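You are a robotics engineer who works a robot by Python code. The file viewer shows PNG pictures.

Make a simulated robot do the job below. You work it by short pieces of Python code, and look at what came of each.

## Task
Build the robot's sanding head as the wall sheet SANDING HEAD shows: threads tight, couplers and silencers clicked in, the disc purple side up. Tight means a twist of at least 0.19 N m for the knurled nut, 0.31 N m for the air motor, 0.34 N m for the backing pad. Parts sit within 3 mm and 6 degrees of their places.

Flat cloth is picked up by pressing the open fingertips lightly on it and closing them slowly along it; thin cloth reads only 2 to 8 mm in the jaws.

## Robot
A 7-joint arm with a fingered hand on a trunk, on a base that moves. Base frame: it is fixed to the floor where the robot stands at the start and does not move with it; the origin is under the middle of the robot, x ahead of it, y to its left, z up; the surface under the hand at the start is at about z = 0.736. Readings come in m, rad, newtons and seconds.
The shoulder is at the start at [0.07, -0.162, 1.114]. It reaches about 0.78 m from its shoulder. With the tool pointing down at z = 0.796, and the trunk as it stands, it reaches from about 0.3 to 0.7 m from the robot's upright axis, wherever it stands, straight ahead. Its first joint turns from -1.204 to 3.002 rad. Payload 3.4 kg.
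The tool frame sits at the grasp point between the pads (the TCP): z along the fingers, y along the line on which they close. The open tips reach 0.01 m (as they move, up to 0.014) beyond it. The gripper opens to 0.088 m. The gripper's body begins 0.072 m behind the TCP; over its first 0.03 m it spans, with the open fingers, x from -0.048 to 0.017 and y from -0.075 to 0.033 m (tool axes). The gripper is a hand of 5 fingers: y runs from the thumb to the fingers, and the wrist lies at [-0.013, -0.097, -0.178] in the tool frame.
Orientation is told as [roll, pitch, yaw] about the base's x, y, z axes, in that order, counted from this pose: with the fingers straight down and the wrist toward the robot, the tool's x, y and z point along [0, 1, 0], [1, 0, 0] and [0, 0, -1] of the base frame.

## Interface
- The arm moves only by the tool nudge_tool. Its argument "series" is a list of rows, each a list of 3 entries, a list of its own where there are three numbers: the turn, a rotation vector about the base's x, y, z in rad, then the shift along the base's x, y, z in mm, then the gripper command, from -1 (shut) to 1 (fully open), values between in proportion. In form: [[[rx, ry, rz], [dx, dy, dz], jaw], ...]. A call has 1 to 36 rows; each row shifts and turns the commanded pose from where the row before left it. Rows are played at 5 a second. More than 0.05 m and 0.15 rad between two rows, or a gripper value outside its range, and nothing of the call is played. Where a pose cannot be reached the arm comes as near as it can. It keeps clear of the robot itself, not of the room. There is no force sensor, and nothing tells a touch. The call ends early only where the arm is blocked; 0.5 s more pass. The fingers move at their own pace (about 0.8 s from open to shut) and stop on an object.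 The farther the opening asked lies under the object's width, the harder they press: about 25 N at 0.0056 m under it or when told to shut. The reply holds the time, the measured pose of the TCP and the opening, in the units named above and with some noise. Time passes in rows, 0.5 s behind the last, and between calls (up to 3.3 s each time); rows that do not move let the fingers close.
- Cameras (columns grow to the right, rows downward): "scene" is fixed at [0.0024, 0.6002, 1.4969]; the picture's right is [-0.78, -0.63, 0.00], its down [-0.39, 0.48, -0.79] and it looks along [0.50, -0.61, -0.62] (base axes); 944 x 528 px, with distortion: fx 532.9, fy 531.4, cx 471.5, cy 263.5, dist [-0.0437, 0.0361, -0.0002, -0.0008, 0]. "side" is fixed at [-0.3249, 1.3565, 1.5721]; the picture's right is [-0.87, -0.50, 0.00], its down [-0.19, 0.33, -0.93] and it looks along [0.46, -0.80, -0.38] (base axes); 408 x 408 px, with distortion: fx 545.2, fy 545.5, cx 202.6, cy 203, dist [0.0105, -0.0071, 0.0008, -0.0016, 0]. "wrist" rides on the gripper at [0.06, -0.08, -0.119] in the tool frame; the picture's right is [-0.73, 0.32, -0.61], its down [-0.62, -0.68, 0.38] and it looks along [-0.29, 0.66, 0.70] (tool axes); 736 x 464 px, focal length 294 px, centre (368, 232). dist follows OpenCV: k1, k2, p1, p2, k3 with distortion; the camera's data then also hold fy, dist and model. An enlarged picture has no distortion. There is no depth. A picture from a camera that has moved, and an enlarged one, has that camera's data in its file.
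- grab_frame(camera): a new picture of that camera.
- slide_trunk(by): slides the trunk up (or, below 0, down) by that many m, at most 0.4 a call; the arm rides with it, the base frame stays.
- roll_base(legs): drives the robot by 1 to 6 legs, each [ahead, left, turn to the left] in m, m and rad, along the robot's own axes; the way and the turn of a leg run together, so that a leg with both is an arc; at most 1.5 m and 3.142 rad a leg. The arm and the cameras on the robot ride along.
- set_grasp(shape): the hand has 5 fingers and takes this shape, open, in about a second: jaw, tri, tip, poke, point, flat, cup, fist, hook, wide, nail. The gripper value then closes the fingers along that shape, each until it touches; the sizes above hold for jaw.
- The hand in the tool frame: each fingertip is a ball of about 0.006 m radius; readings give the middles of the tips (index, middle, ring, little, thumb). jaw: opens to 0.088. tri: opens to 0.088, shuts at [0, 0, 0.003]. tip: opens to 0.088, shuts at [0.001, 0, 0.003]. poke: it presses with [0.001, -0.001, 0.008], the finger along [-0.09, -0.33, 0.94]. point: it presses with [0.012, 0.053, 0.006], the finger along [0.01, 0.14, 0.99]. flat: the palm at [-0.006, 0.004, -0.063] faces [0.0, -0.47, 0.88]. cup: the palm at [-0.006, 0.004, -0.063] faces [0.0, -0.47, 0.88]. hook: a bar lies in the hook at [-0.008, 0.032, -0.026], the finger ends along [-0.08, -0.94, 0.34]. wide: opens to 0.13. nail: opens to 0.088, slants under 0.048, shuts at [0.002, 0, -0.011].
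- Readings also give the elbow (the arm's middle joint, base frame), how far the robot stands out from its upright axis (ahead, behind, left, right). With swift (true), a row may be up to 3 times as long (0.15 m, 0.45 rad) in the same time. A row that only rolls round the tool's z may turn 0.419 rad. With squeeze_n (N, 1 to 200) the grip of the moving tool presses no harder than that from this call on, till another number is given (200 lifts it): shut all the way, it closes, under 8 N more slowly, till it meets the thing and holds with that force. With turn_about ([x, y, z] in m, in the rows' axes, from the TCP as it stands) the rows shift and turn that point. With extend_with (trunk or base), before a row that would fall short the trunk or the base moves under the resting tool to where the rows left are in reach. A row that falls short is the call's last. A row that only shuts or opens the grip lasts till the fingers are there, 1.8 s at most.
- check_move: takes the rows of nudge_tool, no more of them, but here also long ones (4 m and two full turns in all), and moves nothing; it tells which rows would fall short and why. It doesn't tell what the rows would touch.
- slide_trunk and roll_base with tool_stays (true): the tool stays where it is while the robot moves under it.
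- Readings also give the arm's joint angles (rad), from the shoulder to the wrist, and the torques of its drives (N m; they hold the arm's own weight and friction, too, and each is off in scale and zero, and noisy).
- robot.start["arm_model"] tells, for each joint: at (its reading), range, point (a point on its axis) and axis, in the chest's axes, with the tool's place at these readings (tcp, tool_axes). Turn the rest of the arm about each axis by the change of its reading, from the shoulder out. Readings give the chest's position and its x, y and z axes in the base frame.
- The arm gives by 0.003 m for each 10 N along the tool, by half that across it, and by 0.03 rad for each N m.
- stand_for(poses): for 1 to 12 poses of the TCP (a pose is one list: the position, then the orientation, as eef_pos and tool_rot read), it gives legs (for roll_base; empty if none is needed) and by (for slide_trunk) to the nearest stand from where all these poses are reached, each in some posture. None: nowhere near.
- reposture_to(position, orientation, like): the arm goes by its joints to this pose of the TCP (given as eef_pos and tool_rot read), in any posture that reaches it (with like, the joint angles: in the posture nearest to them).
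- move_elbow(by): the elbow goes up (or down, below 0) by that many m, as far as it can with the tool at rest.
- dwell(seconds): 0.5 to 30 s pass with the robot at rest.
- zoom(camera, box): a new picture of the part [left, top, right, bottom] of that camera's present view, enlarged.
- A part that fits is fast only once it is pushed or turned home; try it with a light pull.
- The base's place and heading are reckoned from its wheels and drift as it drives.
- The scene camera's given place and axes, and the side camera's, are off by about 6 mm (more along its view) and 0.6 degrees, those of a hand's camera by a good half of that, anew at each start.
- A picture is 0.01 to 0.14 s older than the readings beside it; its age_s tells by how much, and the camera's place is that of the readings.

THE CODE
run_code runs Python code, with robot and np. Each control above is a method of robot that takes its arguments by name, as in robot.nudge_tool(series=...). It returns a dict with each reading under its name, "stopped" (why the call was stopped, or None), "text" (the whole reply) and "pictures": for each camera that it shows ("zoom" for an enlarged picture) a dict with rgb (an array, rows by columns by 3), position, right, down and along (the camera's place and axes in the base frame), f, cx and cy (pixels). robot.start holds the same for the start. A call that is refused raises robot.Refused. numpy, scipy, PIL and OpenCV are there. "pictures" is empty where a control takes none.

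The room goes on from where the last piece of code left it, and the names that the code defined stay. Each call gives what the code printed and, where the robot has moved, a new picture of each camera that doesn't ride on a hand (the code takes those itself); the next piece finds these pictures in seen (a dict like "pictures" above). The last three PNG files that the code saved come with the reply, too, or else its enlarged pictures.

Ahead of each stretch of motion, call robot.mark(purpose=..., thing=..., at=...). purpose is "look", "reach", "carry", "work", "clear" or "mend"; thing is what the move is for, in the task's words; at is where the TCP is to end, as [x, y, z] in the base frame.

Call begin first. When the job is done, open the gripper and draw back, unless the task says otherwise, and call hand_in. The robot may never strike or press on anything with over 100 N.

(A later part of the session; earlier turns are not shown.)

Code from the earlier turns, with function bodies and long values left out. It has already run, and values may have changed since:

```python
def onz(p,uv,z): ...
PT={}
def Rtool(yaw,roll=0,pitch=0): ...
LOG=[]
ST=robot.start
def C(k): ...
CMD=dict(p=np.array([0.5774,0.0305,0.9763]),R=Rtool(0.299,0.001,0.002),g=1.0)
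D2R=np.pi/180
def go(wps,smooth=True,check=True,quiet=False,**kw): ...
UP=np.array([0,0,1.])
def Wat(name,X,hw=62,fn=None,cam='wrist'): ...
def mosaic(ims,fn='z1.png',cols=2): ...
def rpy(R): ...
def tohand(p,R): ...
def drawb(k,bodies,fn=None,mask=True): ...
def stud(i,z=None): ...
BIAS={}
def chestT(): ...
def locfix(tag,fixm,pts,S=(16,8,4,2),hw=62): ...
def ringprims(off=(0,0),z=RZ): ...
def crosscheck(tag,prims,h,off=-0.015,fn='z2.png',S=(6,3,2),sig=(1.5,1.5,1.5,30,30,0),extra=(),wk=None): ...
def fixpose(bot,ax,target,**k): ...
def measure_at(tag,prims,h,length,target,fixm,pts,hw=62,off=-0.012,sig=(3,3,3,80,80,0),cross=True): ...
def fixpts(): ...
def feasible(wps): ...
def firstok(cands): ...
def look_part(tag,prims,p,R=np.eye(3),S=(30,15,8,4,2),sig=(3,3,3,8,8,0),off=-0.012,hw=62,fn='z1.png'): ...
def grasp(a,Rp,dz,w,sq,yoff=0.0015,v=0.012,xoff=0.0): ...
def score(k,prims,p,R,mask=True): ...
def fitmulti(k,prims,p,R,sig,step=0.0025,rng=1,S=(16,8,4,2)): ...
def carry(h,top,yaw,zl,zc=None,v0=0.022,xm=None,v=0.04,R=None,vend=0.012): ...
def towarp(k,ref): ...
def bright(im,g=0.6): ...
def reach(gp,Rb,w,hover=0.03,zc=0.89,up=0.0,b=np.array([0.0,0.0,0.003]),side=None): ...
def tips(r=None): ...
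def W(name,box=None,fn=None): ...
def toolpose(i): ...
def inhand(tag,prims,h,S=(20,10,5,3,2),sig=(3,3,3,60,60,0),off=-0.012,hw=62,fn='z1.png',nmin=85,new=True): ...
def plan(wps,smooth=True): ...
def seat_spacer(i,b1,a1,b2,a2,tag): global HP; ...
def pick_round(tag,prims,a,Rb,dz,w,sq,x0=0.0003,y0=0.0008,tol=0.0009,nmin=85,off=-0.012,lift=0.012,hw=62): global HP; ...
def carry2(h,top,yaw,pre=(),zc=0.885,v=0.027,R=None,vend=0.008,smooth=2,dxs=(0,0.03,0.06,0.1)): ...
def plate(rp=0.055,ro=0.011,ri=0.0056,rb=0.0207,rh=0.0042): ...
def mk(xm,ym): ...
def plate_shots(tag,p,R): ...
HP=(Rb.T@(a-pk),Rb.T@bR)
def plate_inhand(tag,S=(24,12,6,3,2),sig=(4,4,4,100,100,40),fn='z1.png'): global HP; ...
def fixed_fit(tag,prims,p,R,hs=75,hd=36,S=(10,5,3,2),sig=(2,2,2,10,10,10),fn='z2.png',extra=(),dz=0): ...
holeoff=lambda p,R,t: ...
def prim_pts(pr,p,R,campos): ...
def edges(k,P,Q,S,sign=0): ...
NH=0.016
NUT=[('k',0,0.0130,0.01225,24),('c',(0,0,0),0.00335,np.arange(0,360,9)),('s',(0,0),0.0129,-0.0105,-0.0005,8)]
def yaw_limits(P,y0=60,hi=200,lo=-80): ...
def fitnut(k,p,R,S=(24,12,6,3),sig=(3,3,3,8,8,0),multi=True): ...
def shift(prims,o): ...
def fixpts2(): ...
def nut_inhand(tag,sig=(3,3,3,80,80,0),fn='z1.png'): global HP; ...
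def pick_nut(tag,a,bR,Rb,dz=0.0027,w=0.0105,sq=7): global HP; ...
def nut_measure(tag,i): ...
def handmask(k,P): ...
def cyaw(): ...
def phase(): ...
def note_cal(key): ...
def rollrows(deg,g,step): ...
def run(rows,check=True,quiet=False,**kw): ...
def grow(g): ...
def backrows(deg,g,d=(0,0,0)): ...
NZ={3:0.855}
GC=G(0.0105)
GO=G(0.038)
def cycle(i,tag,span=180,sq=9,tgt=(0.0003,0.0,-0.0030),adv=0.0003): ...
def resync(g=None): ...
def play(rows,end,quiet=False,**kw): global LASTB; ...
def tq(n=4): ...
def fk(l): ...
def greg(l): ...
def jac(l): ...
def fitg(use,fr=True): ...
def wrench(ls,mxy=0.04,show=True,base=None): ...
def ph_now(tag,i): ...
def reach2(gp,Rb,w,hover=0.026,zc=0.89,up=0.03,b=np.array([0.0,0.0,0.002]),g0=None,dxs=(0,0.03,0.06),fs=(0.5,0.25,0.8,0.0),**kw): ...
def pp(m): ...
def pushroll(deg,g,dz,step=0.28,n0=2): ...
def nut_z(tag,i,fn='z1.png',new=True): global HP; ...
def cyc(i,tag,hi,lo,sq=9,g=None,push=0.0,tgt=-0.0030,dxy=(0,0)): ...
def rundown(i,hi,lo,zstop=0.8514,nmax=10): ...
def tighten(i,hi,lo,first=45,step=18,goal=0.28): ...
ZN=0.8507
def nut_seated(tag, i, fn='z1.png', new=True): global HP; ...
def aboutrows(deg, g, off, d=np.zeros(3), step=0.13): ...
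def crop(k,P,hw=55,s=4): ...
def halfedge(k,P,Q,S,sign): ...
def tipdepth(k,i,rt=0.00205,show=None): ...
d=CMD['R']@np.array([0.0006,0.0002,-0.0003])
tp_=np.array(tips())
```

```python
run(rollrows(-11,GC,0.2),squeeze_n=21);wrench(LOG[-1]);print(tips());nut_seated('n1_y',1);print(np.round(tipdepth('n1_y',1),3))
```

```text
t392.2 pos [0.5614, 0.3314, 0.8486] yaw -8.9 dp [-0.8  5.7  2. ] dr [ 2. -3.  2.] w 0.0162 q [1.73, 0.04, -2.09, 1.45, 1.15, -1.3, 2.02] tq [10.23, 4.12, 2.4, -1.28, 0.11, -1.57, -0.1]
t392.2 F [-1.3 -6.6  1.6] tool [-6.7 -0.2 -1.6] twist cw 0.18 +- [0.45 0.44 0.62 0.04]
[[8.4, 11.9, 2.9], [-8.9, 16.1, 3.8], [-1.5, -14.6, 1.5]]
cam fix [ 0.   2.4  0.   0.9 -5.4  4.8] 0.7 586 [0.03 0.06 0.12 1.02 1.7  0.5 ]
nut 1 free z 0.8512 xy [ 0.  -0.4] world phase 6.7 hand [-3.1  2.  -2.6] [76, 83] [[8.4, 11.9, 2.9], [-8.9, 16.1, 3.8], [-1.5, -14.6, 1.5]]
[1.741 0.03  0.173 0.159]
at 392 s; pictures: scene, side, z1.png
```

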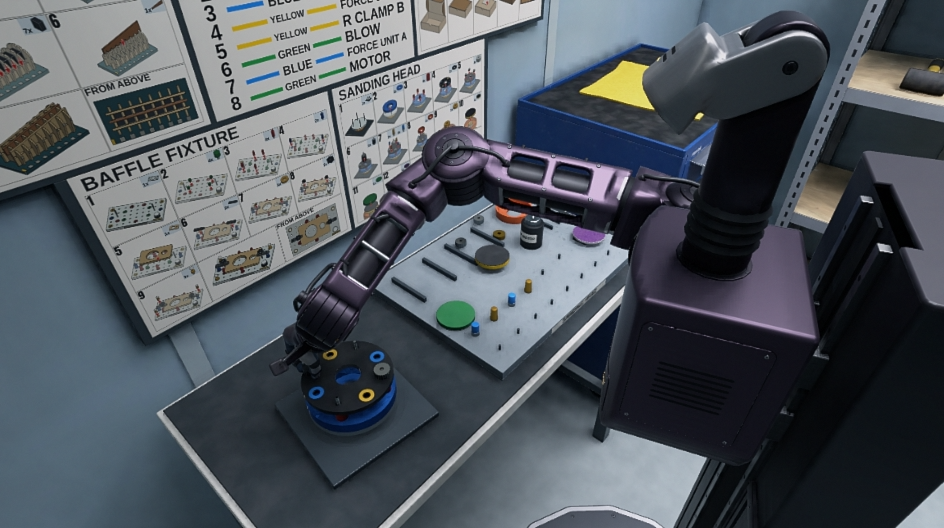

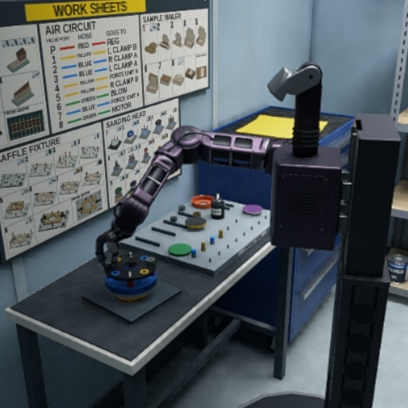

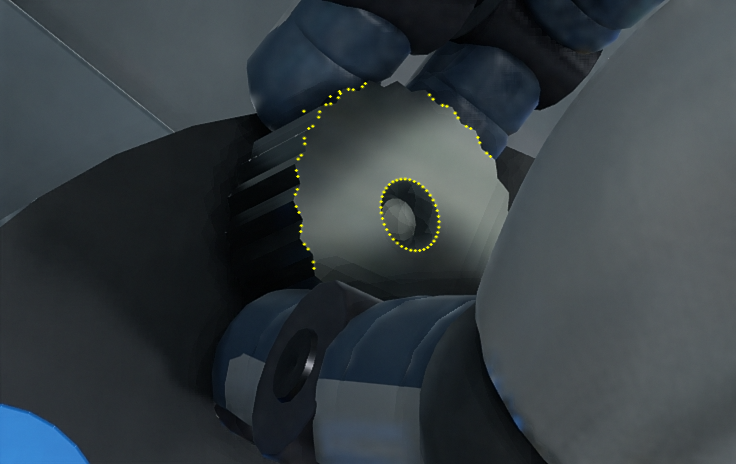

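```python
run(backrows(45,GO,(0,0,-0.0002))+grow(GC),squeeze_n=16,quiet=True);nut_seated('n1_z0',1);print(ST['width'])
tp_=np.array(tips())
if abs(HP[0][0])<0.002 and abs(tp_[2,0])<2.5:
    run([[[0.,0.,-a],[0.,0.,0.],GC] for a in (0.1,0.3,0.36)],squeeze_n=23);wrench(LOG[-1]);print(tips());nut_seated('n1_z1',1);print(np.round(tipdepth('n1_z1',1),3))
```

```text
cam fix [ 0.9  1.4 -1.9  0.3 -3.1  0.9] 0.7 483 [0.04 0.05 0.11 2.31 2.57 0.62]
nut 1 free z 0.8508 xy [-0.1 -0.5] world phase 7.4 hand [ 0.2  0.5 -3.3] [92, 99] [[7.8, 14.4, 2.9], [-7.6, 15.2, 3.5], [-0.2, -15.3, 1.4]]
0.0178
t396.8 pos [0.5627, 0.3304, 0.8477] yaw -7.4 dp [0.5 4.7 1.3] dr [ 0. -5.  3.] w 0.0106 q [1.72, 0.04, -2.09, 1.46, 1.13, -1.29, 2.0] tq [10.89, 1.55, 4.0, -2.17, -0.19, -0.82, -0.07]
t396.8 F [-0.9 -2.7  2.6] tool [-2.8 -0.5 -2.6] twist cw 0.11 +- [0.46 0.44 0.62 0.04]
[[9.0, 9.3, 3.4], [-8.9, 13.4, 3.9], [-8.0, -10.4, -0.1]]
cam fix [-0.3  2.3 -0.7 -0.6 -6.7  4.2] 0.73 579 [0.03 0.05 0.11 0.94 1.51 0.48]
nut 1 free z 0.8507 xy [-0.1 -0.3] world phase 0.6 hand [-1.5  2.2 -3.2] [48, 74] [[9.0, 9.3, 3.4], [-8.9, 13.4, 3.9], [-8.0, -10.4, -0.1]]
[1.728 0.016 0.422 0.176]
at 397 s; pictures: scene, side, z1.png
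```

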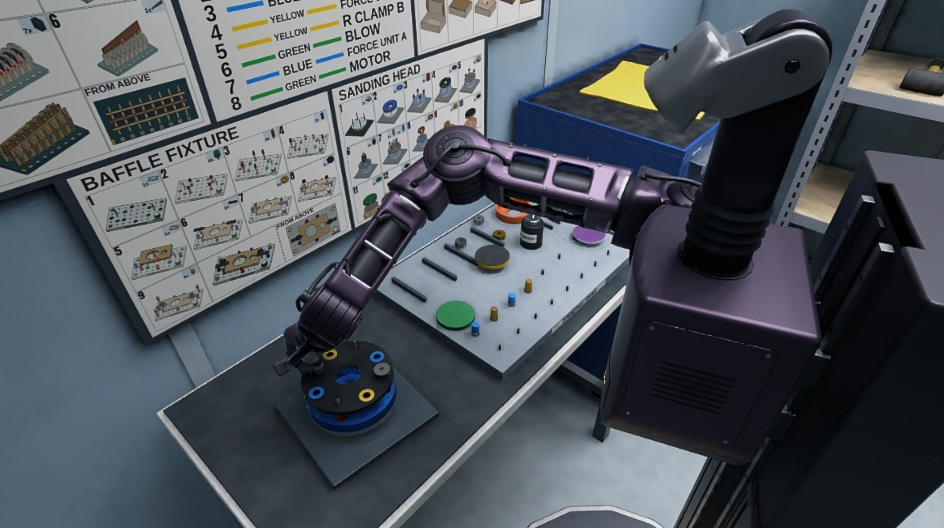

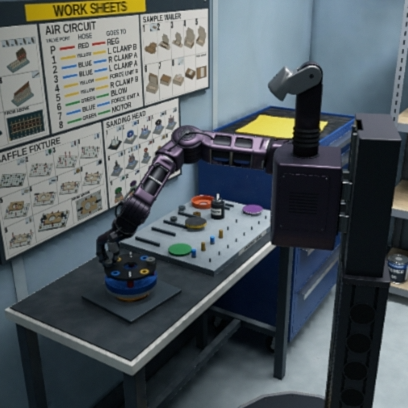

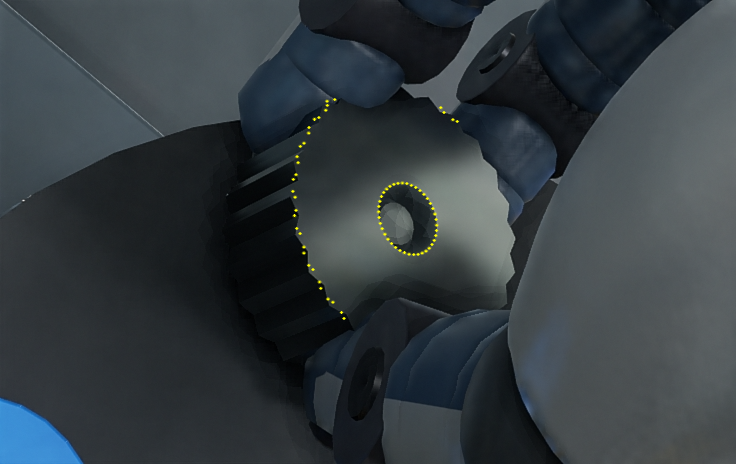

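```python
Wat('trayA',np.array([[0.70,-0.1,0.76],[0.6,-0.3,0.76],[0.72,-0.3,0.76]]),60,'z1.png',cam='scene')
mosaic([drawb('u_nutA',[]),drawb('u_nutB',[]),drawb('u_mot',[]),drawb('u_wash',[])],'z2.png')
```

```text
at 397 s; pictures: z1.png, z2.png
```

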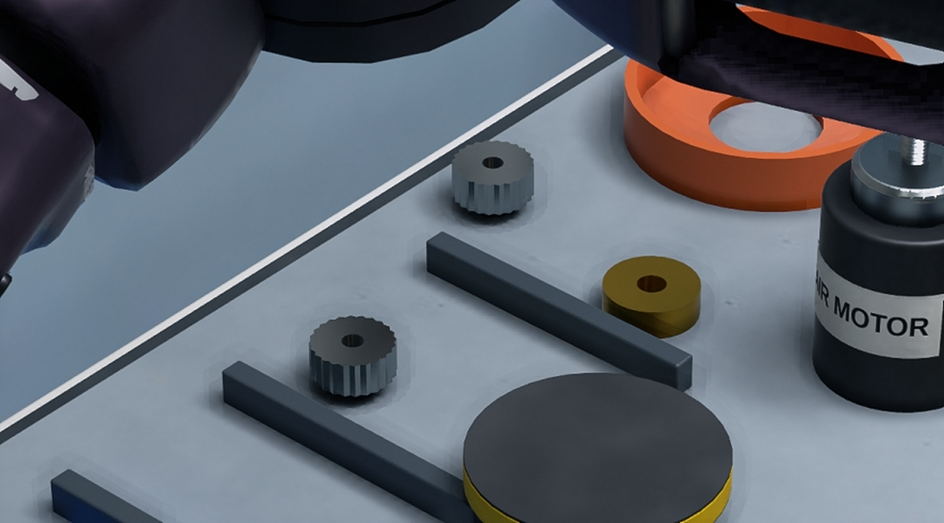

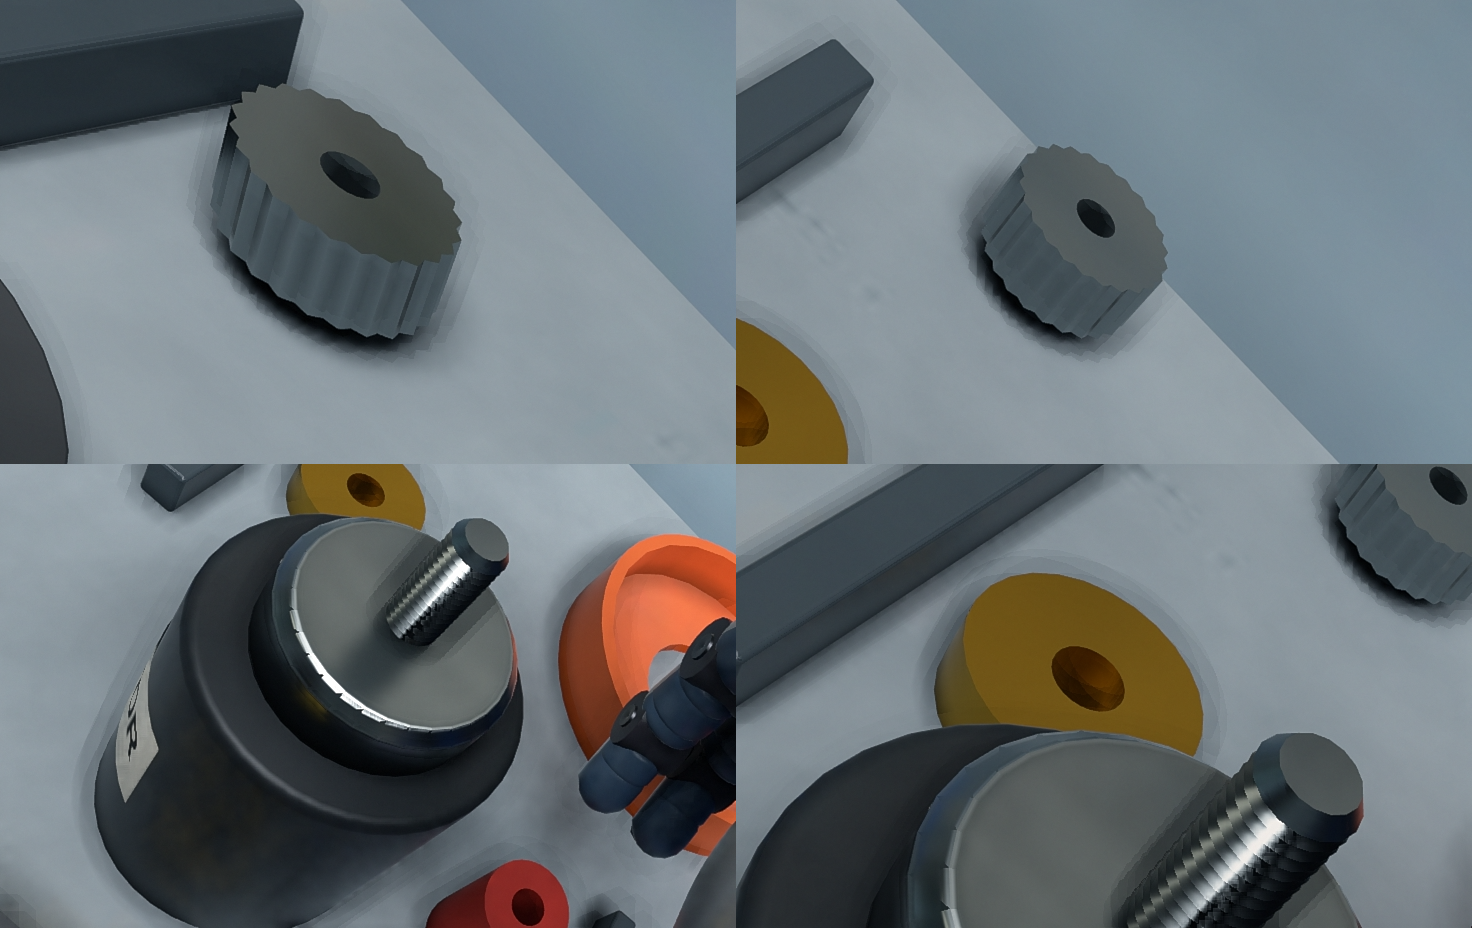

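```python
c=C('trayA')
for uv in [(240,362),(463,485),(445,232),(692,357),(352,340),(493,162)]: print(uv,onz(c,uv,0.7665 if uv[0] not in(352,493) else 0.7707))
```

```text
(240, 362) [ 0.6882 -0.1341  0.7665]
(463, 485) [ 0.5988 -0.1281  0.7665]
(445, 232) [ 0.6828 -0.2251  0.7665]
(692, 357) [ 0.5838 -0.2187  0.7665]
(352, 340) [ 0.6652 -0.1588  0.7707]
(493, 162) [ 0.6914 -0.2602  0.7707]
at 397 s; pictures: none, as the robot has not moved
```

```python
a=np.array([0.6650,-0.1586,0.7707]);Rb=Rtool(-4*D2R)
robot.mark(purpose='reach',thing='knurled nut',at=[float(v) for v in a-0.003*UP])
reach2(a-0.003*UP,Rb,0.04,g0=GO,squeeze_n=9,b=np.array([0.0005,0.003,0.001]))
Wat('nA',a-0.006*UP);a,bR,sc=fitnut('nA',a,np.eye(3));print(a,rpy(bR),sc,note_cal('tray'));drawb('nA',[(NUT,a,bR)],'z1.png');W('w',None,'z2.png');wrench(LOG[-1]);0
```

```text
path (0, 0.5) 20 rows
t402.2 pos [0.6637, -0.16, 0.7942] yaw -3.9 dp [-0.8  1.6  1.5] dr [-1. -2.  2.] w 0.0395 q [1.63, 1.27, -2.13, 1.48, 1.02, -0.59, 1.0] tq [6.83, -0.07, 5.02, -0.76, -0.22, 0.18, -0.04]
[ 0.6629 -0.1569  0.7717] [ 0.02  0.13 12.24] (np.int64(122), np.int64(132)) [-0.0011  0.0021  0.0019]
t402.2 F [-0.9 -0.2  1.4] tool [-0.3 -0.9 -1.4] twist cw 0.04 +- [1.02 0.39 1.03 0.04]
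at 402 s; pictures: scene, side, z1.png, z2.png
```

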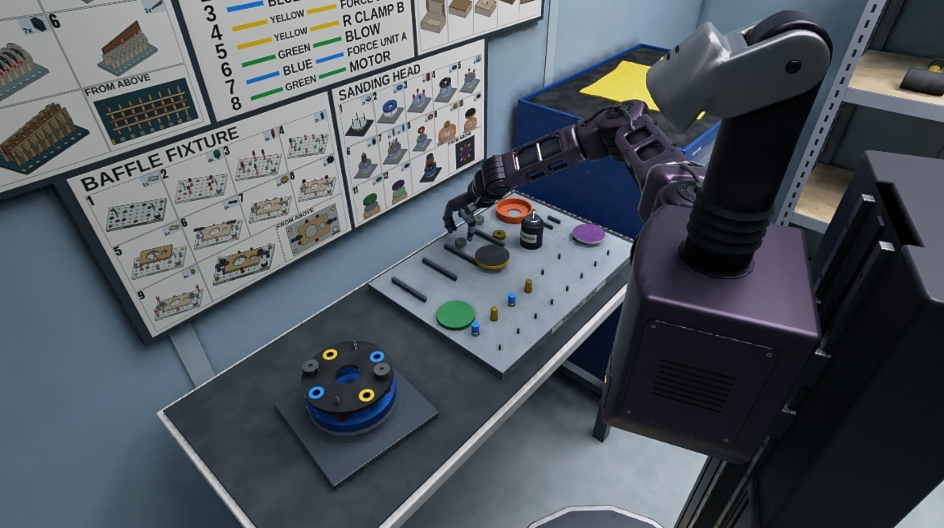

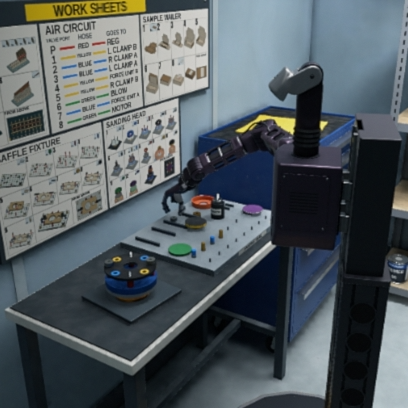

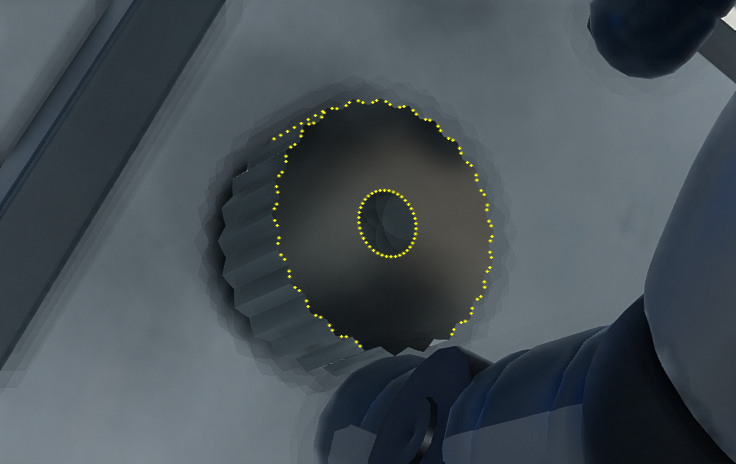

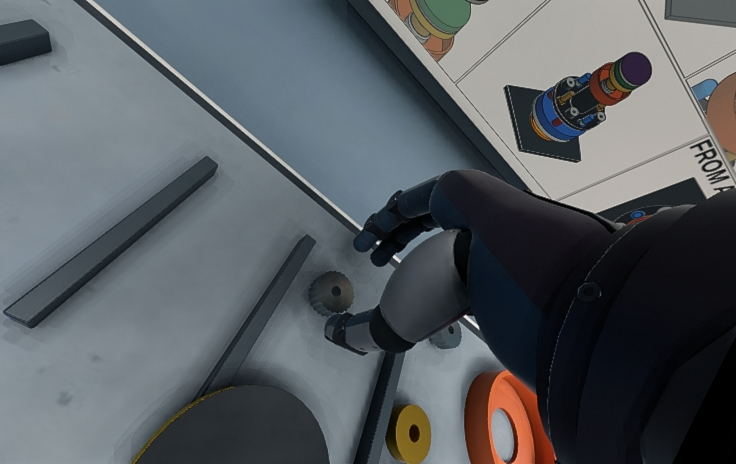

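```python
Wat('wash_b',PT['wash'],62);Wat('guard_b',np.array([0.646,-0.345,0.765]),110);Wat('pad_b',np.array([0.565,-0.148,0.779]),130);W('sheet_b',[480,20,700,170]);W('sheet_c',[368,0,560,110])
mosaic([drawb(k,[]) for k in ['wash_b','guard_b','sheet_b','sheet_c']],'z2.png')
pick_nut('nA',a,bR,Rb)
```

```text
nut in hand [ 0.2  0.9 -2.2] axis [-1. -7.] world [ 0.6644 -0.1569  0.7724] [4. 2.] 114 129
0.0212 [[7.0, 16.2, 2.7], [-7.3, 16.0, 2.7], [-0.2, -15.9, 2.5]]
nut in hand [ 0.6  1.4 -3. ] axis [-22. -32.] world [ 0.6647 -0.1564  0.773 ] [31. 21.] 99 102
t405.7 pos [0.6623, -0.1566, 0.7809] yaw -3.9 dp [-0.5  2.7  1.9] dr [-0. -4.  4.] w 0.0203 q [1.57, 1.25, -2.12, 1.48, 0.97, -0.57, 1.05] tq [6.37, -0.67, 4.93, -1.07, -0.17, 0.29, -0.06]
[[7.0, 16.2, 2.7], [-7.7, 15.6, 3.7], [-0.2, -15.9, 2.5]]
nut in hand [ 0.4  1.1 -2.7] axis [-48. -24.] world [ 0.664 -0.155  0.784] [25. 46.] 92 100
at 406 s; pictures: scene, side, z2.png, z1.png
```

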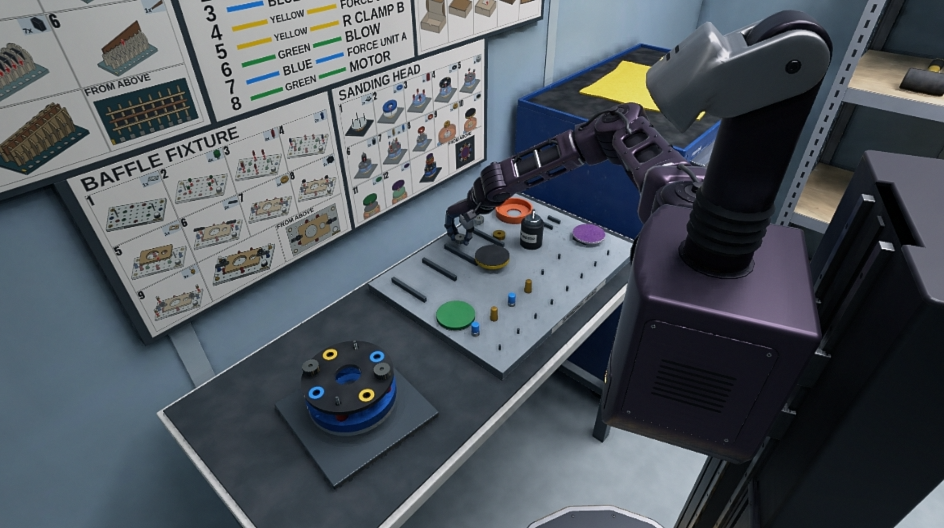

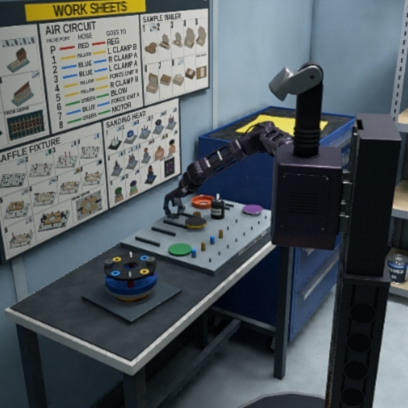

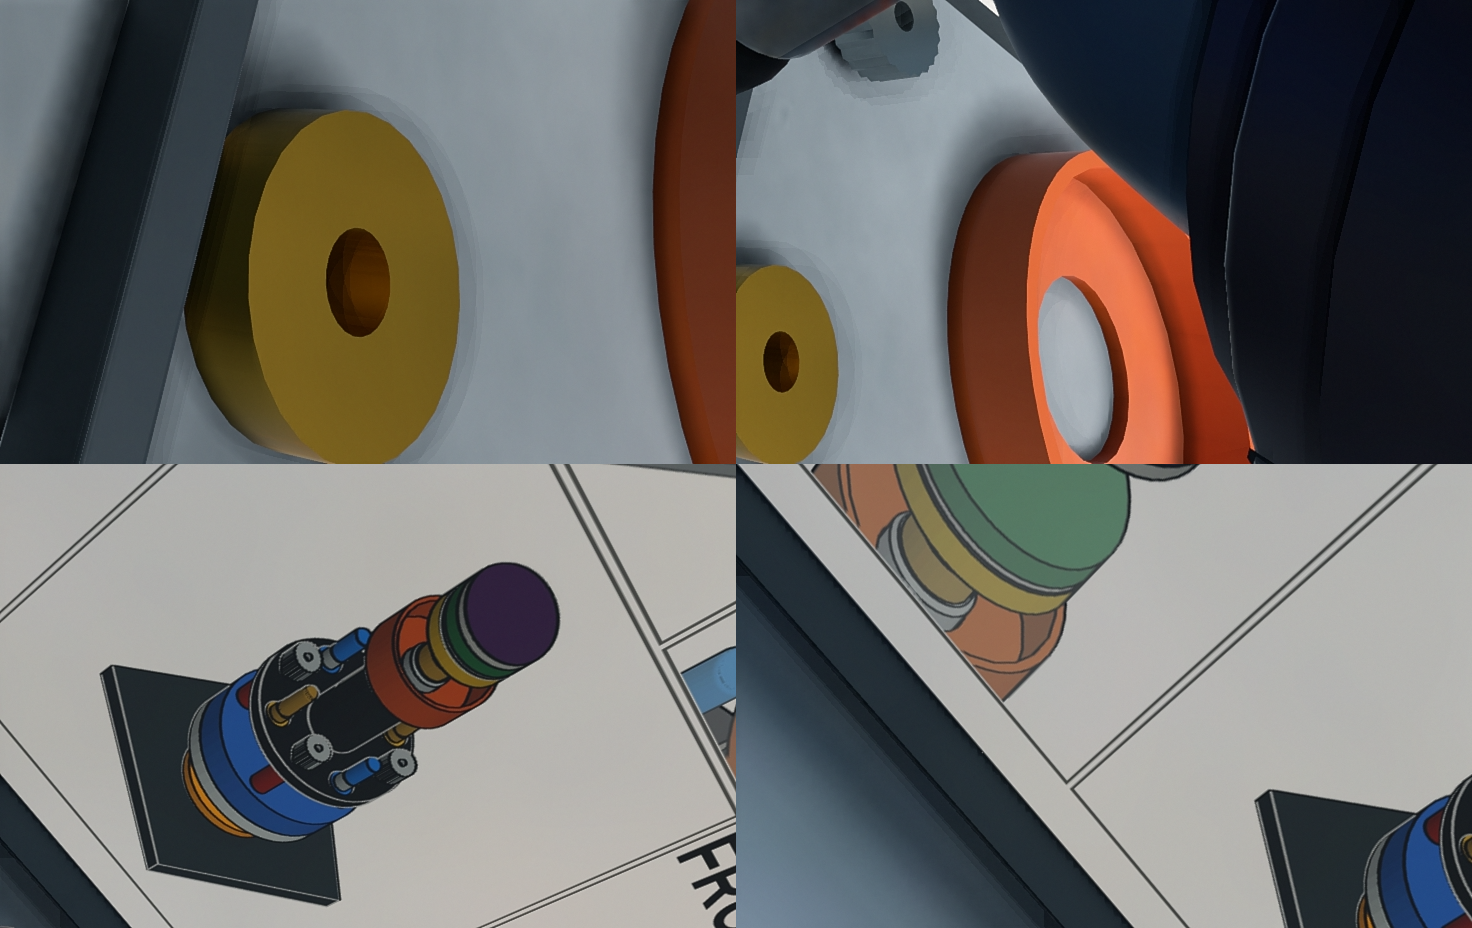

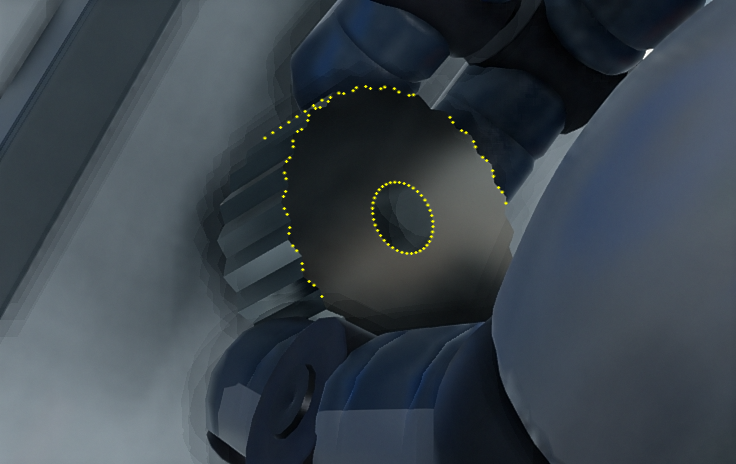

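```python
BIAS['fix']=np.array([0.0012,0.0048,0.0011])
top=stud(2)+(NH+0.005)*UP
robot.mark(purpose='carry',thing='knurled nut',at=[float(v) for v in stud(2)+0.004*UP])
carry2(HP,top,145,R=Rtool(145*D2R),pre=[dict(p=CMD['p']+np.array([-0.002,0.004,0.03]),v=0.014)],dxs=(0,-0.03,0.03,-0.06))
b,ax=nut_measure('n2_a',2);print(note_cal('fix'));wrench(LOG[-1]);0
```

```text
path (0, 0.55) 33
t412.7 pos [0.5516, 0.2495, 0.8653] yaw 145.1 dp [0.6 3.1 0.2] dr [ 5. -3.  1.] w 0.0202 q [1.54, 0.31, -1.82, 0.96, 2.35, -1.4, -1.74] tq [11.04, 0.74, 4.21, -0.67, 0.38, -0.06, -0.03]
nut in hand [-0.   0.8 -2.6] axis [  7. -13.] world [0.5507 0.2492 0.8679] [-8. 11.] 93 100
cam fix [ 2.9  2.6  0.8  2.  -0.6  2. ] 0.8 615 [0.12 0.14 0.35 1.68 2.32 0.78]
nut bottom off [2.7 0.3 4.9] [-8.  9.]
[0.0033 0.005  0.001 ]
t412.7 F [0.  0.1 0.2] tool [-0.1  0.  -0.2] twist cw 0.05 +- [0.4  0.46 0.53 0.04]
at 413 s; pictures: scene, side, z1.png
```

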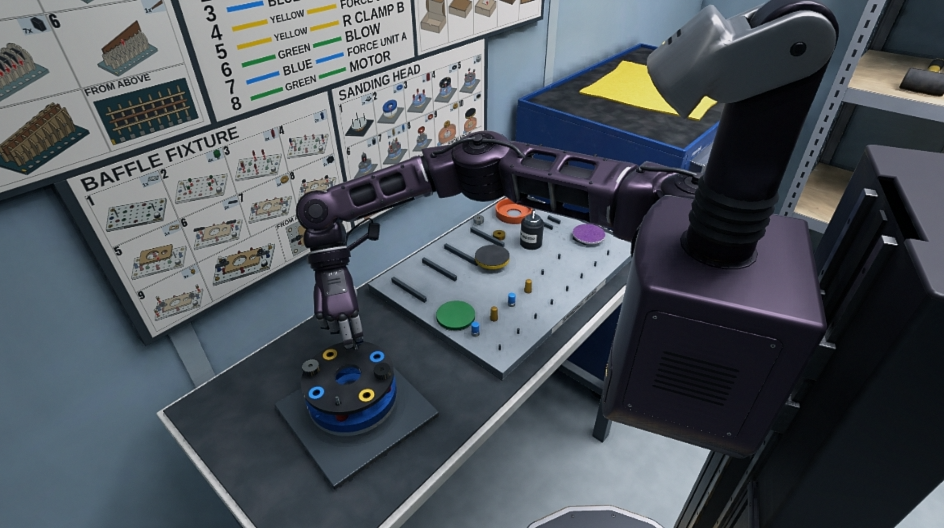

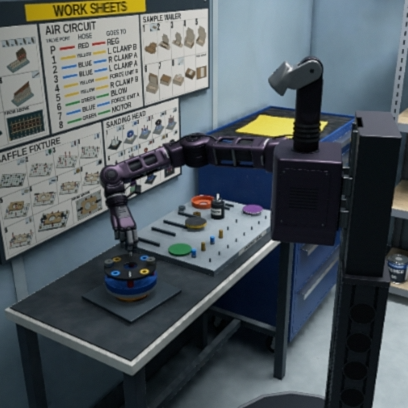

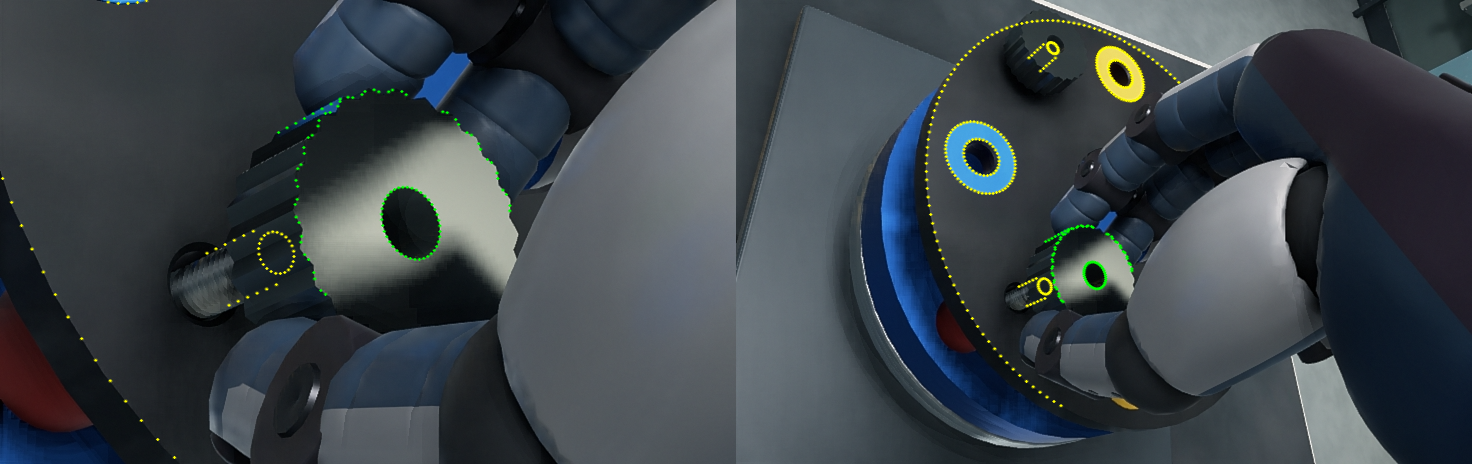

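```python
def start_nut(i,b,lo,tag):
    go([dict(p=CMD['p']+(stud(i)+0.0018*UP-b)*[0.9,0.9,1],n=1)],quiet=True)
    b,ax=nut_measure(tag,i);e=b-stud(i)
    if np.linalg.norm(e[:2])>0.0015: print('still off');return b
    p1=CMD['p']-np.r_[e[:2]*0.8,e[2]-0.0003];go([dict(p=p1,n=1),dict(p=p1-0.0098*UP,v=0.004)]);w=wrench(LOG[-1]);NZ[i]=0.855;nut_z(tag+'c',i)
    if NZ[i]>0.8575 or w[2]<-6: print('not down');return b
    robot.mark(purpose='work',thing='knurled nut',at=[float(v) for v in stud(i,0.848)])
    run(pushroll(lo-cyaw(),CMD['g'],0.0015));wrench(LOG[-1]);nut_z(tag+'d',i)
start_nut(2,b,5,'n2_b')
```

```text
nut in hand [-0.1  0.9 -2.5] axis [  7. -11.] world [0.5484 0.2495 0.8643] [-5. 10.] 95 100
cam fix [ 2.9  2.3  0.6  2.  -2.1  3.3] 0.78 613 [0.1  0.14 0.32 1.58 2.23 0.78]
nut bottom off [0.3 0.2 1.1] [-7.  8.]
t414.6 pos [0.5498, 0.249, 0.8545] yaw 145.0 dp [1.5 3.  3.1] dr [ 5. -3. -1.] w 0.0179 q [1.51, 0.32, -1.82, 0.96, 2.34, -1.38, -1.74] tq [10.55, -0.93, 4.49, -0.97, 0.38, -0.04, -0.13]
t414.6 F [ 0.4  0.8 -0.1] tool [-0.9  0.2  0.1] twist cw -0.05 +- [0.4  0.46 0.53 0.04]
cam fix [ 3.1  1.   0.1 -1.6  1.3  2.9] 0.81 603 [0.11 0.11 0.2  1.75 1.58 0.73]
nut 2 top 0.8541 (free 0.8549) xy [0.3 0.1] world phase 13.2 hand [-0.8  0.9 -1. ] [85, 97] [[7.2, 14.0, 3.1], [-7.6, 13.7, 3.4], [0.0, -16.1, 2.9]]
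t417.5 pos [0.5489, 0.2498, 0.8504] yaw 5.0 dp [0.6 3.8 0.5] dr [-3. -2. -0.] w 0.0175 q [1.73, 0.37, -2.09, 1.85, 0.9, -1.24, 1.93] tq [9.56, 0.26, 4.65, -0.62, -0.09, -0.37, -0.09]
t417.5 F [-1.7 -1.4  1.4] tool [-1.3 -1.8 -1.4] twist cw 0.04 +- [0.48 0.48 0.67 0.04]
cam fix [ 0.9  0.7 -1.2  0.2 -3.6  0.9] 0.69 995 [0.03 0.03 0.06 0.84 0.98 0.34]
nut 2 top 0.8547 (free 0.8546) xy [-0.2 -0.3] world phase 6.5 hand [ 1.   0.6 -4.4] [93, 98] [[8.1, 14.6, 2.8], [-6.8, 15.3, 2.7], [1.4, -14.8, 1.6]]
at 418 s; pictures: scene, side, z1.png
```

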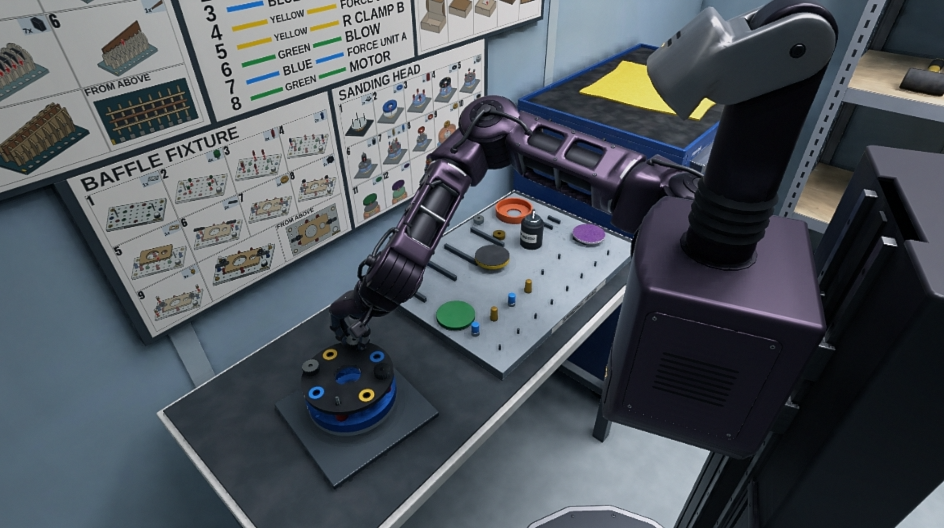

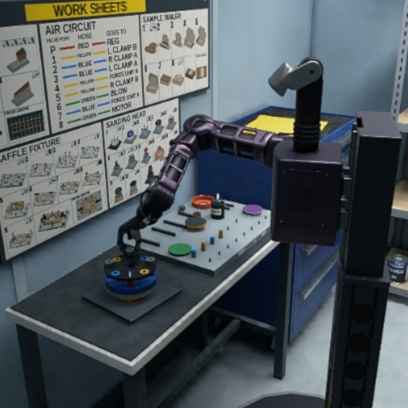

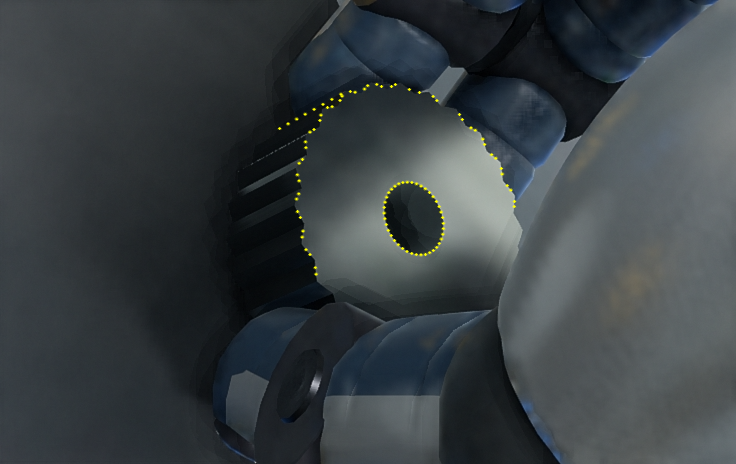

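```python
def rundown(i,hi,lo,zstop=0.8517,nmax=10,push0=0.0006):
    low=0
    for k in range(nmax):
        if NZ[i]<zstop: break
        d,t=cyc(i,'n%d_r%d'%(i,len(LOG)),hi,lo,push=push0 if k==0 or low else 0)
        if NZ[i]<0.8524: print('   depth',np.round(tipdepth('n%d_r%d'%(i,len(LOG)-1),i),2))
        low=low+1 if d<0.15 else 0
        if low>=3 or t>0.16 or ST['joint angles'][5]<-1.405: print('halt');break
rundown(2,145,-2)
```

```text
t424.6 pos [0.5482, 0.249, 0.8522] yaw -2.1 dp [-0.1  3.   1.7] dr [-2. -4. -1.] w 0.0204 q [1.76, 0.31, -2.13, 1.82, 0.96, -1.28, 2.05] tq [9.73, 0.3, 4.42, -0.82, -0.23, -0.71, -0.14]
cam fix [ 0.1  0.7  0.7  0.5 -1.8  1.2] 0.68 970 [0.03 0.03 0.05 0.92 1.01 0.33]
nut 2 top 0.8543 (free 0.8543) xy [-0.2 -0.2] world phase 11.2 hand [ 0.5  0.4 -3. ] [93, 99] [[7.2, 14.3, 3.4], [-7.9, 14.5, 2.8], [-0.2, -15.8, 1.9]]
t424.6 F [-1.2 -2.2  2.2] tool [-2.2 -1.1 -2.2] twist cw -0.01 +- [0.48 0.45 0.66 0.04]
   descent 0.38
t432.0 pos [0.5485, 0.2489, 0.852] yaw -2.1 dp [0.2 2.9 1.7] dr [-4. -2. -1.] w 0.0165 q [1.76, 0.31, -2.13, 1.82, 0.97, -1.28, 2.05] tq [9.29, 1.35, 4.21, -0.49, -0.06, -0.59, -0.13]
cam fix [ 1.7 -0.1 -0.2 -2.1 -3.2  2. ] 0.7 956 [0.03 0.03 0.05 0.93 1.02 0.33]
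nut 2 top 0.8539 (free 0.8540) xy [-0.2 -0.2] world phase 1.3 hand [ 0.6 -0.  -2.9] [94, 98] [[8.0, 14.1, 3.1], [-7.8, 15.0, 3.5], [1.2, -15.6, 3.5]]
t432.0 F [-1.8 -2.1  1.3] tool [-2.2 -1.7 -1.3] twist cw 0.01 +- [0.47 0.45 0.66 0.04]
   descent 0.38
t439.2 pos [0.5487, 0.2504, 0.8509] yaw -2.3 dp [0.4 4.4 0.9] dr [ 2. -3. -5.] w 0.0187 q [1.76, 0.31, -2.13, 1.82, 0.96, -1.28, 2.06] tq [9.97, 0.32, 4.18, -0.99, -0.07, -0.65, -0.16]
cam fix [-0.3  1.2 -0.7 -0.  -3.3  2.4] 0.7 973 [0.03 0.03 0.05 0.88 1.01 0.33]
nut 2 top 0.8535 (free 0.8534) xy [-0.2 -0.2] world phase 7.9 hand [ 0.6  1.  -3.1] [93, 100] [[7.9, 15.1, 3.3], [-7.5, 16.0, 3.2], [0.0, -15.2, 1.9]]
t439.2 F [-1.5 -2.5  2. ] tool [-2.6 -1.3 -2. ] twist cw -0.01 +- [0.48 0.45 0.66 0.04]
   descent 0.40
t446.7 pos [0.5488, 0.2504, 0.8517] yaw -1.6 dp [0.5 4.4 1.8] dr [ 3. -3.  7.] w 0.0193 q [1.76, 0.31, -2.13, 1.83, 0.96, -1.26, 2.05] tq [9.56, -0.4, 4.48, -0.66, 0.02, -0.43, -0.14]
cam fix [-0.4  0.9 -0.8 -0.2 -2.   2. ] 0.7 974 [0.03 0.03 0.05 0.88 0.99 0.32]
nut 2 top 0.8531 (free 0.8531) xy [-0.2 -0.2] world phase 13.0 hand [ 0.4  0.4 -2.4] [92, 97] [[8.0, 13.9, 3.9], [-8.0, 14.6, 3.2], [1.3, -16.4, 1.4]]
t446.7 F [-2.4 -1.7  1.7] tool [-1.7 -2.3 -1.7] twist cw 0.01 +- [0.48 0.45 0.66 0.04]
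   descent 0.40
t453.7 pos [0.5478, 0.2493, 0.8502] yaw -2.2 dp [-0.5  3.3  1. ] dr [ 2. -5. -3.] w 0.022 q [1.73, 0.32, -2.11, 1.82, 0.94, -1.3, 2.05] tq [9.5, 0.18, 3.96, -0.72, 0.0, -0.61, -0.15]
cam fix [ 0.3  1.4 -0.5 -0.1 -2.4  3. ] 0.69 971 [0.03 0.03 0.05 0.9  0.99 0.34]
nut 2 top 0.8527 (free 0.8526) xy [-0.2 -0.2] world phase 4.9 hand [ 0.5  1.1 -3.2] [94, 101] [[7.7, 16.2, 3.4], [-8.0, 16.3, 4.1], [0.6, -14.7, 1.9]]
t453.7 F [-1.4 -2.4  0.9] tool [-2.5 -1.3 -0.9] twist cw 0.01 +- [0.48 0.45 0.66 0.04]
   descent 0.44
t460.8 pos [0.549, 0.2495, 0.8499] yaw -1.5 dp [0.7 3.5 0.7] dr [-0. -1.  8.] w 0.0213 q [1.74, 0.33, -2.11, 1.82, 0.95, -1.28, 2.04] tq [9.68, 0.44, 4.64, -1.39, -0.29, -0.56, -0.1]
cam fix [-0.5  1.2 -0.3  0.5 -3.4  2.6] 0.68 968 [0.03 0.03 0.05 0.92 1.   0.33]
nut 2 top 0.8523 (free 0.8522) xy [-0.2 -0.2] world phase 10.7 hand [ 1.2  0.4 -2.8] [96, 101] [[8.8, 15.0, 2.6], [-7.2, 15.5, 2.1], [1.0, -16.3, 1.3]]
t460.8 F [-0.3 -1.3  1.5] tool [-1.3 -0.2 -1.5] twist cw 0.02 +- [0.48 0.45 0.66 0.04]
   descent 0.40
   depth [3.29 0.01 0.13 0.16]
t468.0 pos [0.549, 0.2498, 0.8494] yaw -1.5 dp [0.7 3.8 0.6] dr [ 2. -2.  9.] w 0.0199 q [1.75, 0.32, -2.13, 1.83, 0.95, -1.27, 2.05] tq [9.64, -0.48, 5.16, -1.21, -0.28, -0.35, -0.09]
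cam fix [ 0.6  0.9 -0.4  0.4 -3.   4.2] 0.69 974 [0.03 0.03 0.05 0.92 1.   0.34]
nut 2 top 0.8519 (free 0.8519) xy [-0.2 -0.2] world phase 0.4 hand [ 0.6  1.  -2.7] [92, 98] [[6.9, 15.6, 2.7], [-8.2, 15.0, 3.6], [0.4, -14.7, 2.6]]
t468.0 F [-1.1 -0.2  2.1] tool [-0.3 -1.1 -2.1] twist cw 0.01 +- [0.48 0.45 0.67 0.04]
   descent 0.40
   depth [2.81 0.03 0.19 0.21]
t475.3 pos [0.5484, 0.2493, 0.8494] yaw -1.8 dp [0.1 3.3 1.1] dr [-4. -4.  3.] w 0.0204 q [1.73, 0.32, -2.11, 1.82, 0.94, -1.29, 2.04] tq [9.84, 0.44, 3.8, -1.29, -0.16, -0.59, -0.14]
cam fix [ 0.5  1.1 -0.5 -0.2 -1.5  3.9] 0.69 962 [0.03 0.03 0.05 0.91 0.98 0.33]
nut 2 top 0.8515 (free 0.8515) xy [-0.2 -0.2] world phase 5.5 hand [ 0.8  0.9 -2.8] [91, 95] [[6.5, 14.4, 3.6], [-8.2, 15.0, 3.6], [0.4, -14.7, 2.6]]
t475.3 F [ 0.  -2.1  0.2] tool [-2.1  0.1 -0.2] twist cw -0.00 +- [0.48 0.45 0.66 0.04]
   descent 0.41
   depth [2.39 0.01 0.27 0.16]
at 475 s; pictures: scene, side, z1.png
```

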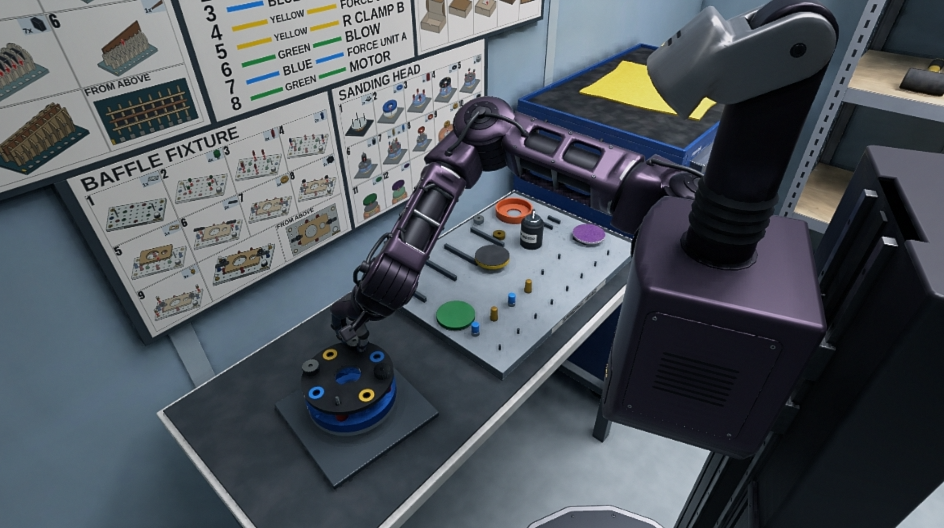

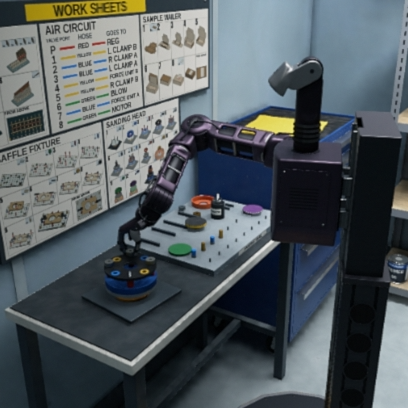

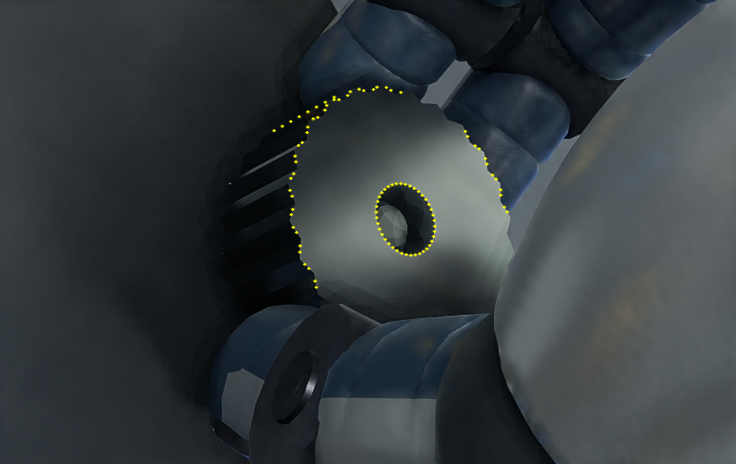

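```python
cyc(2,'n2_s',145,-2,sq=12);print(np.round(tipdepth('n2_s',2),3))
```

```text
t482.7 pos [0.5498, 0.2497, 0.8491] yaw -1.9 dp [1.5 3.7 1.2] dr [-3.  0.  2.] w 0.0209 q [1.73, 0.32, -2.11, 1.82, 0.95, -1.29, 2.04] tq [9.28, -0.15, 3.97, -0.76, 0.02, -0.4, -0.14]
cam fix [ 1.2  0.6  0.2 -0.9 -3.4 -0.3] 0.67 973 [0.03 0.03 0.05 0.91 0.99 0.34]
nut 2 top 0.8511 (free 0.8511) xy [-0.1 -0.2] world phase 13.1 hand [ 0.2  1.1 -2.8] [90, 94] [[6.5, 14.4, 3.6], [-6.5, 15.8, 3.3], [-0.1, -15.3, 1.9]]
t482.7 F [-1.3 -1.6 -0.1] tool [-1.6 -1.3  0.1] twist cw 0.00 +- [0.47 0.45 0.66 0.04]
   descent 0.39
[1.95  0.001 0.336 0.113]
at 483 s; pictures: scene, side, z1.png
```

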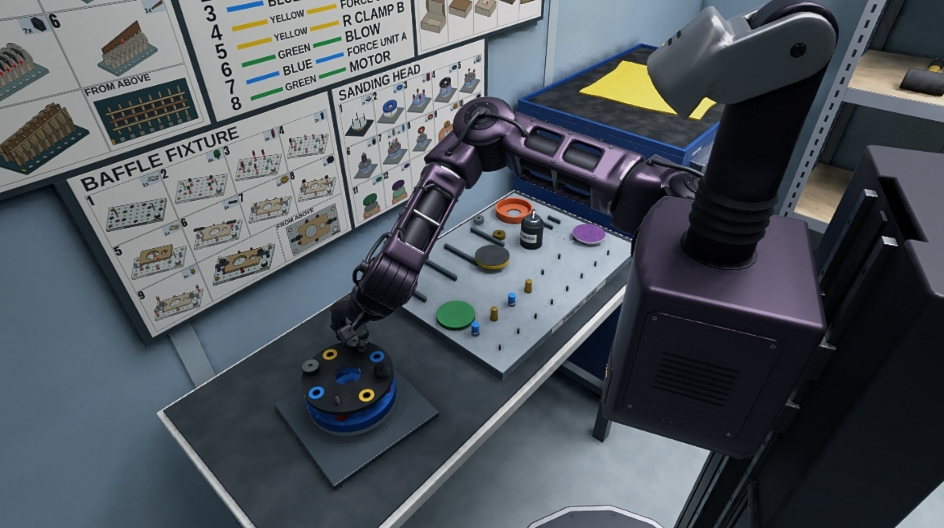

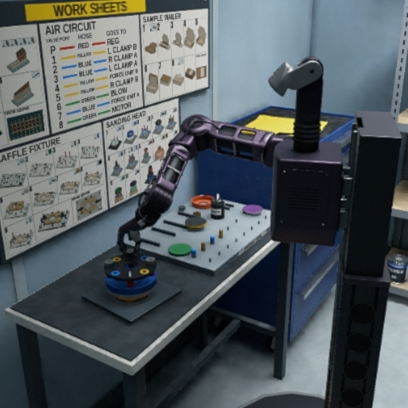

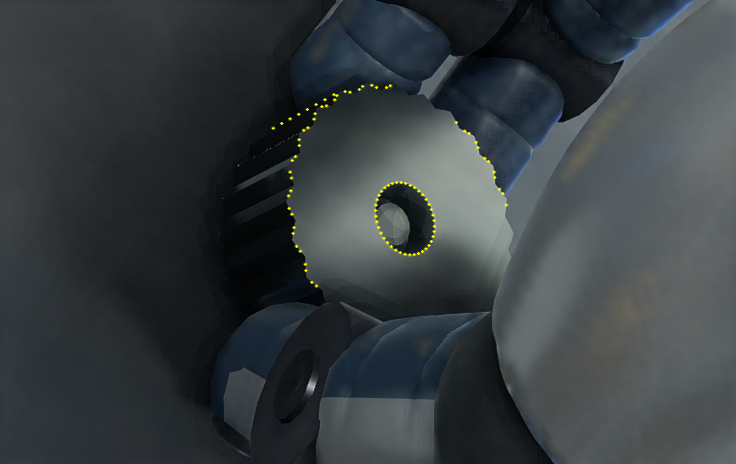

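```python
run(backrows(122,GO,(0,0,-0.0003))+grow(GC)+rollrows(-78,GC,0.28),squeeze_n=16);wrench(LOG[-1]);nut_seated('n2_t',2);print(np.round(tipdepth('n2_t',2),3))
```

```text
t488.4 pos [0.5493, 0.2495, 0.8487] yaw 42.1 dp [1.  3.5 1.1] dr [ 0. -6.  1.] w 0.0193 q [1.63, 0.58, -1.98, 1.87, 0.85, -0.85, 1.2] tq [9.15, 2.45, 4.65, -0.95, -0.38, -0.49, -0.14]
t488.4 F [ 1.  -3.1  0.3] tool [-3.  -1.3 -0.3] twist cw 0.04 +- [0.5  0.7  0.75 0.04]
cam fix [ 0.1  0.8 -0.6  0.5 -1.5  0.5] 0.71 1008 [0.04 0.03 0.07 0.81 0.79 0.45]
nut 2 free z 0.8508 xy [ 0.1 -0.5] world phase 14.8 hand [-0.7  1.  -2.6] [86, 93] [[6.8, 13.9, 2.6], [-6.5, 15.8, 3.3], [-0.1, -15.3, 1.9]]
[1.765 0.03  0.192 0.146]
at 488 s; pictures: scene, side, z1.png
```

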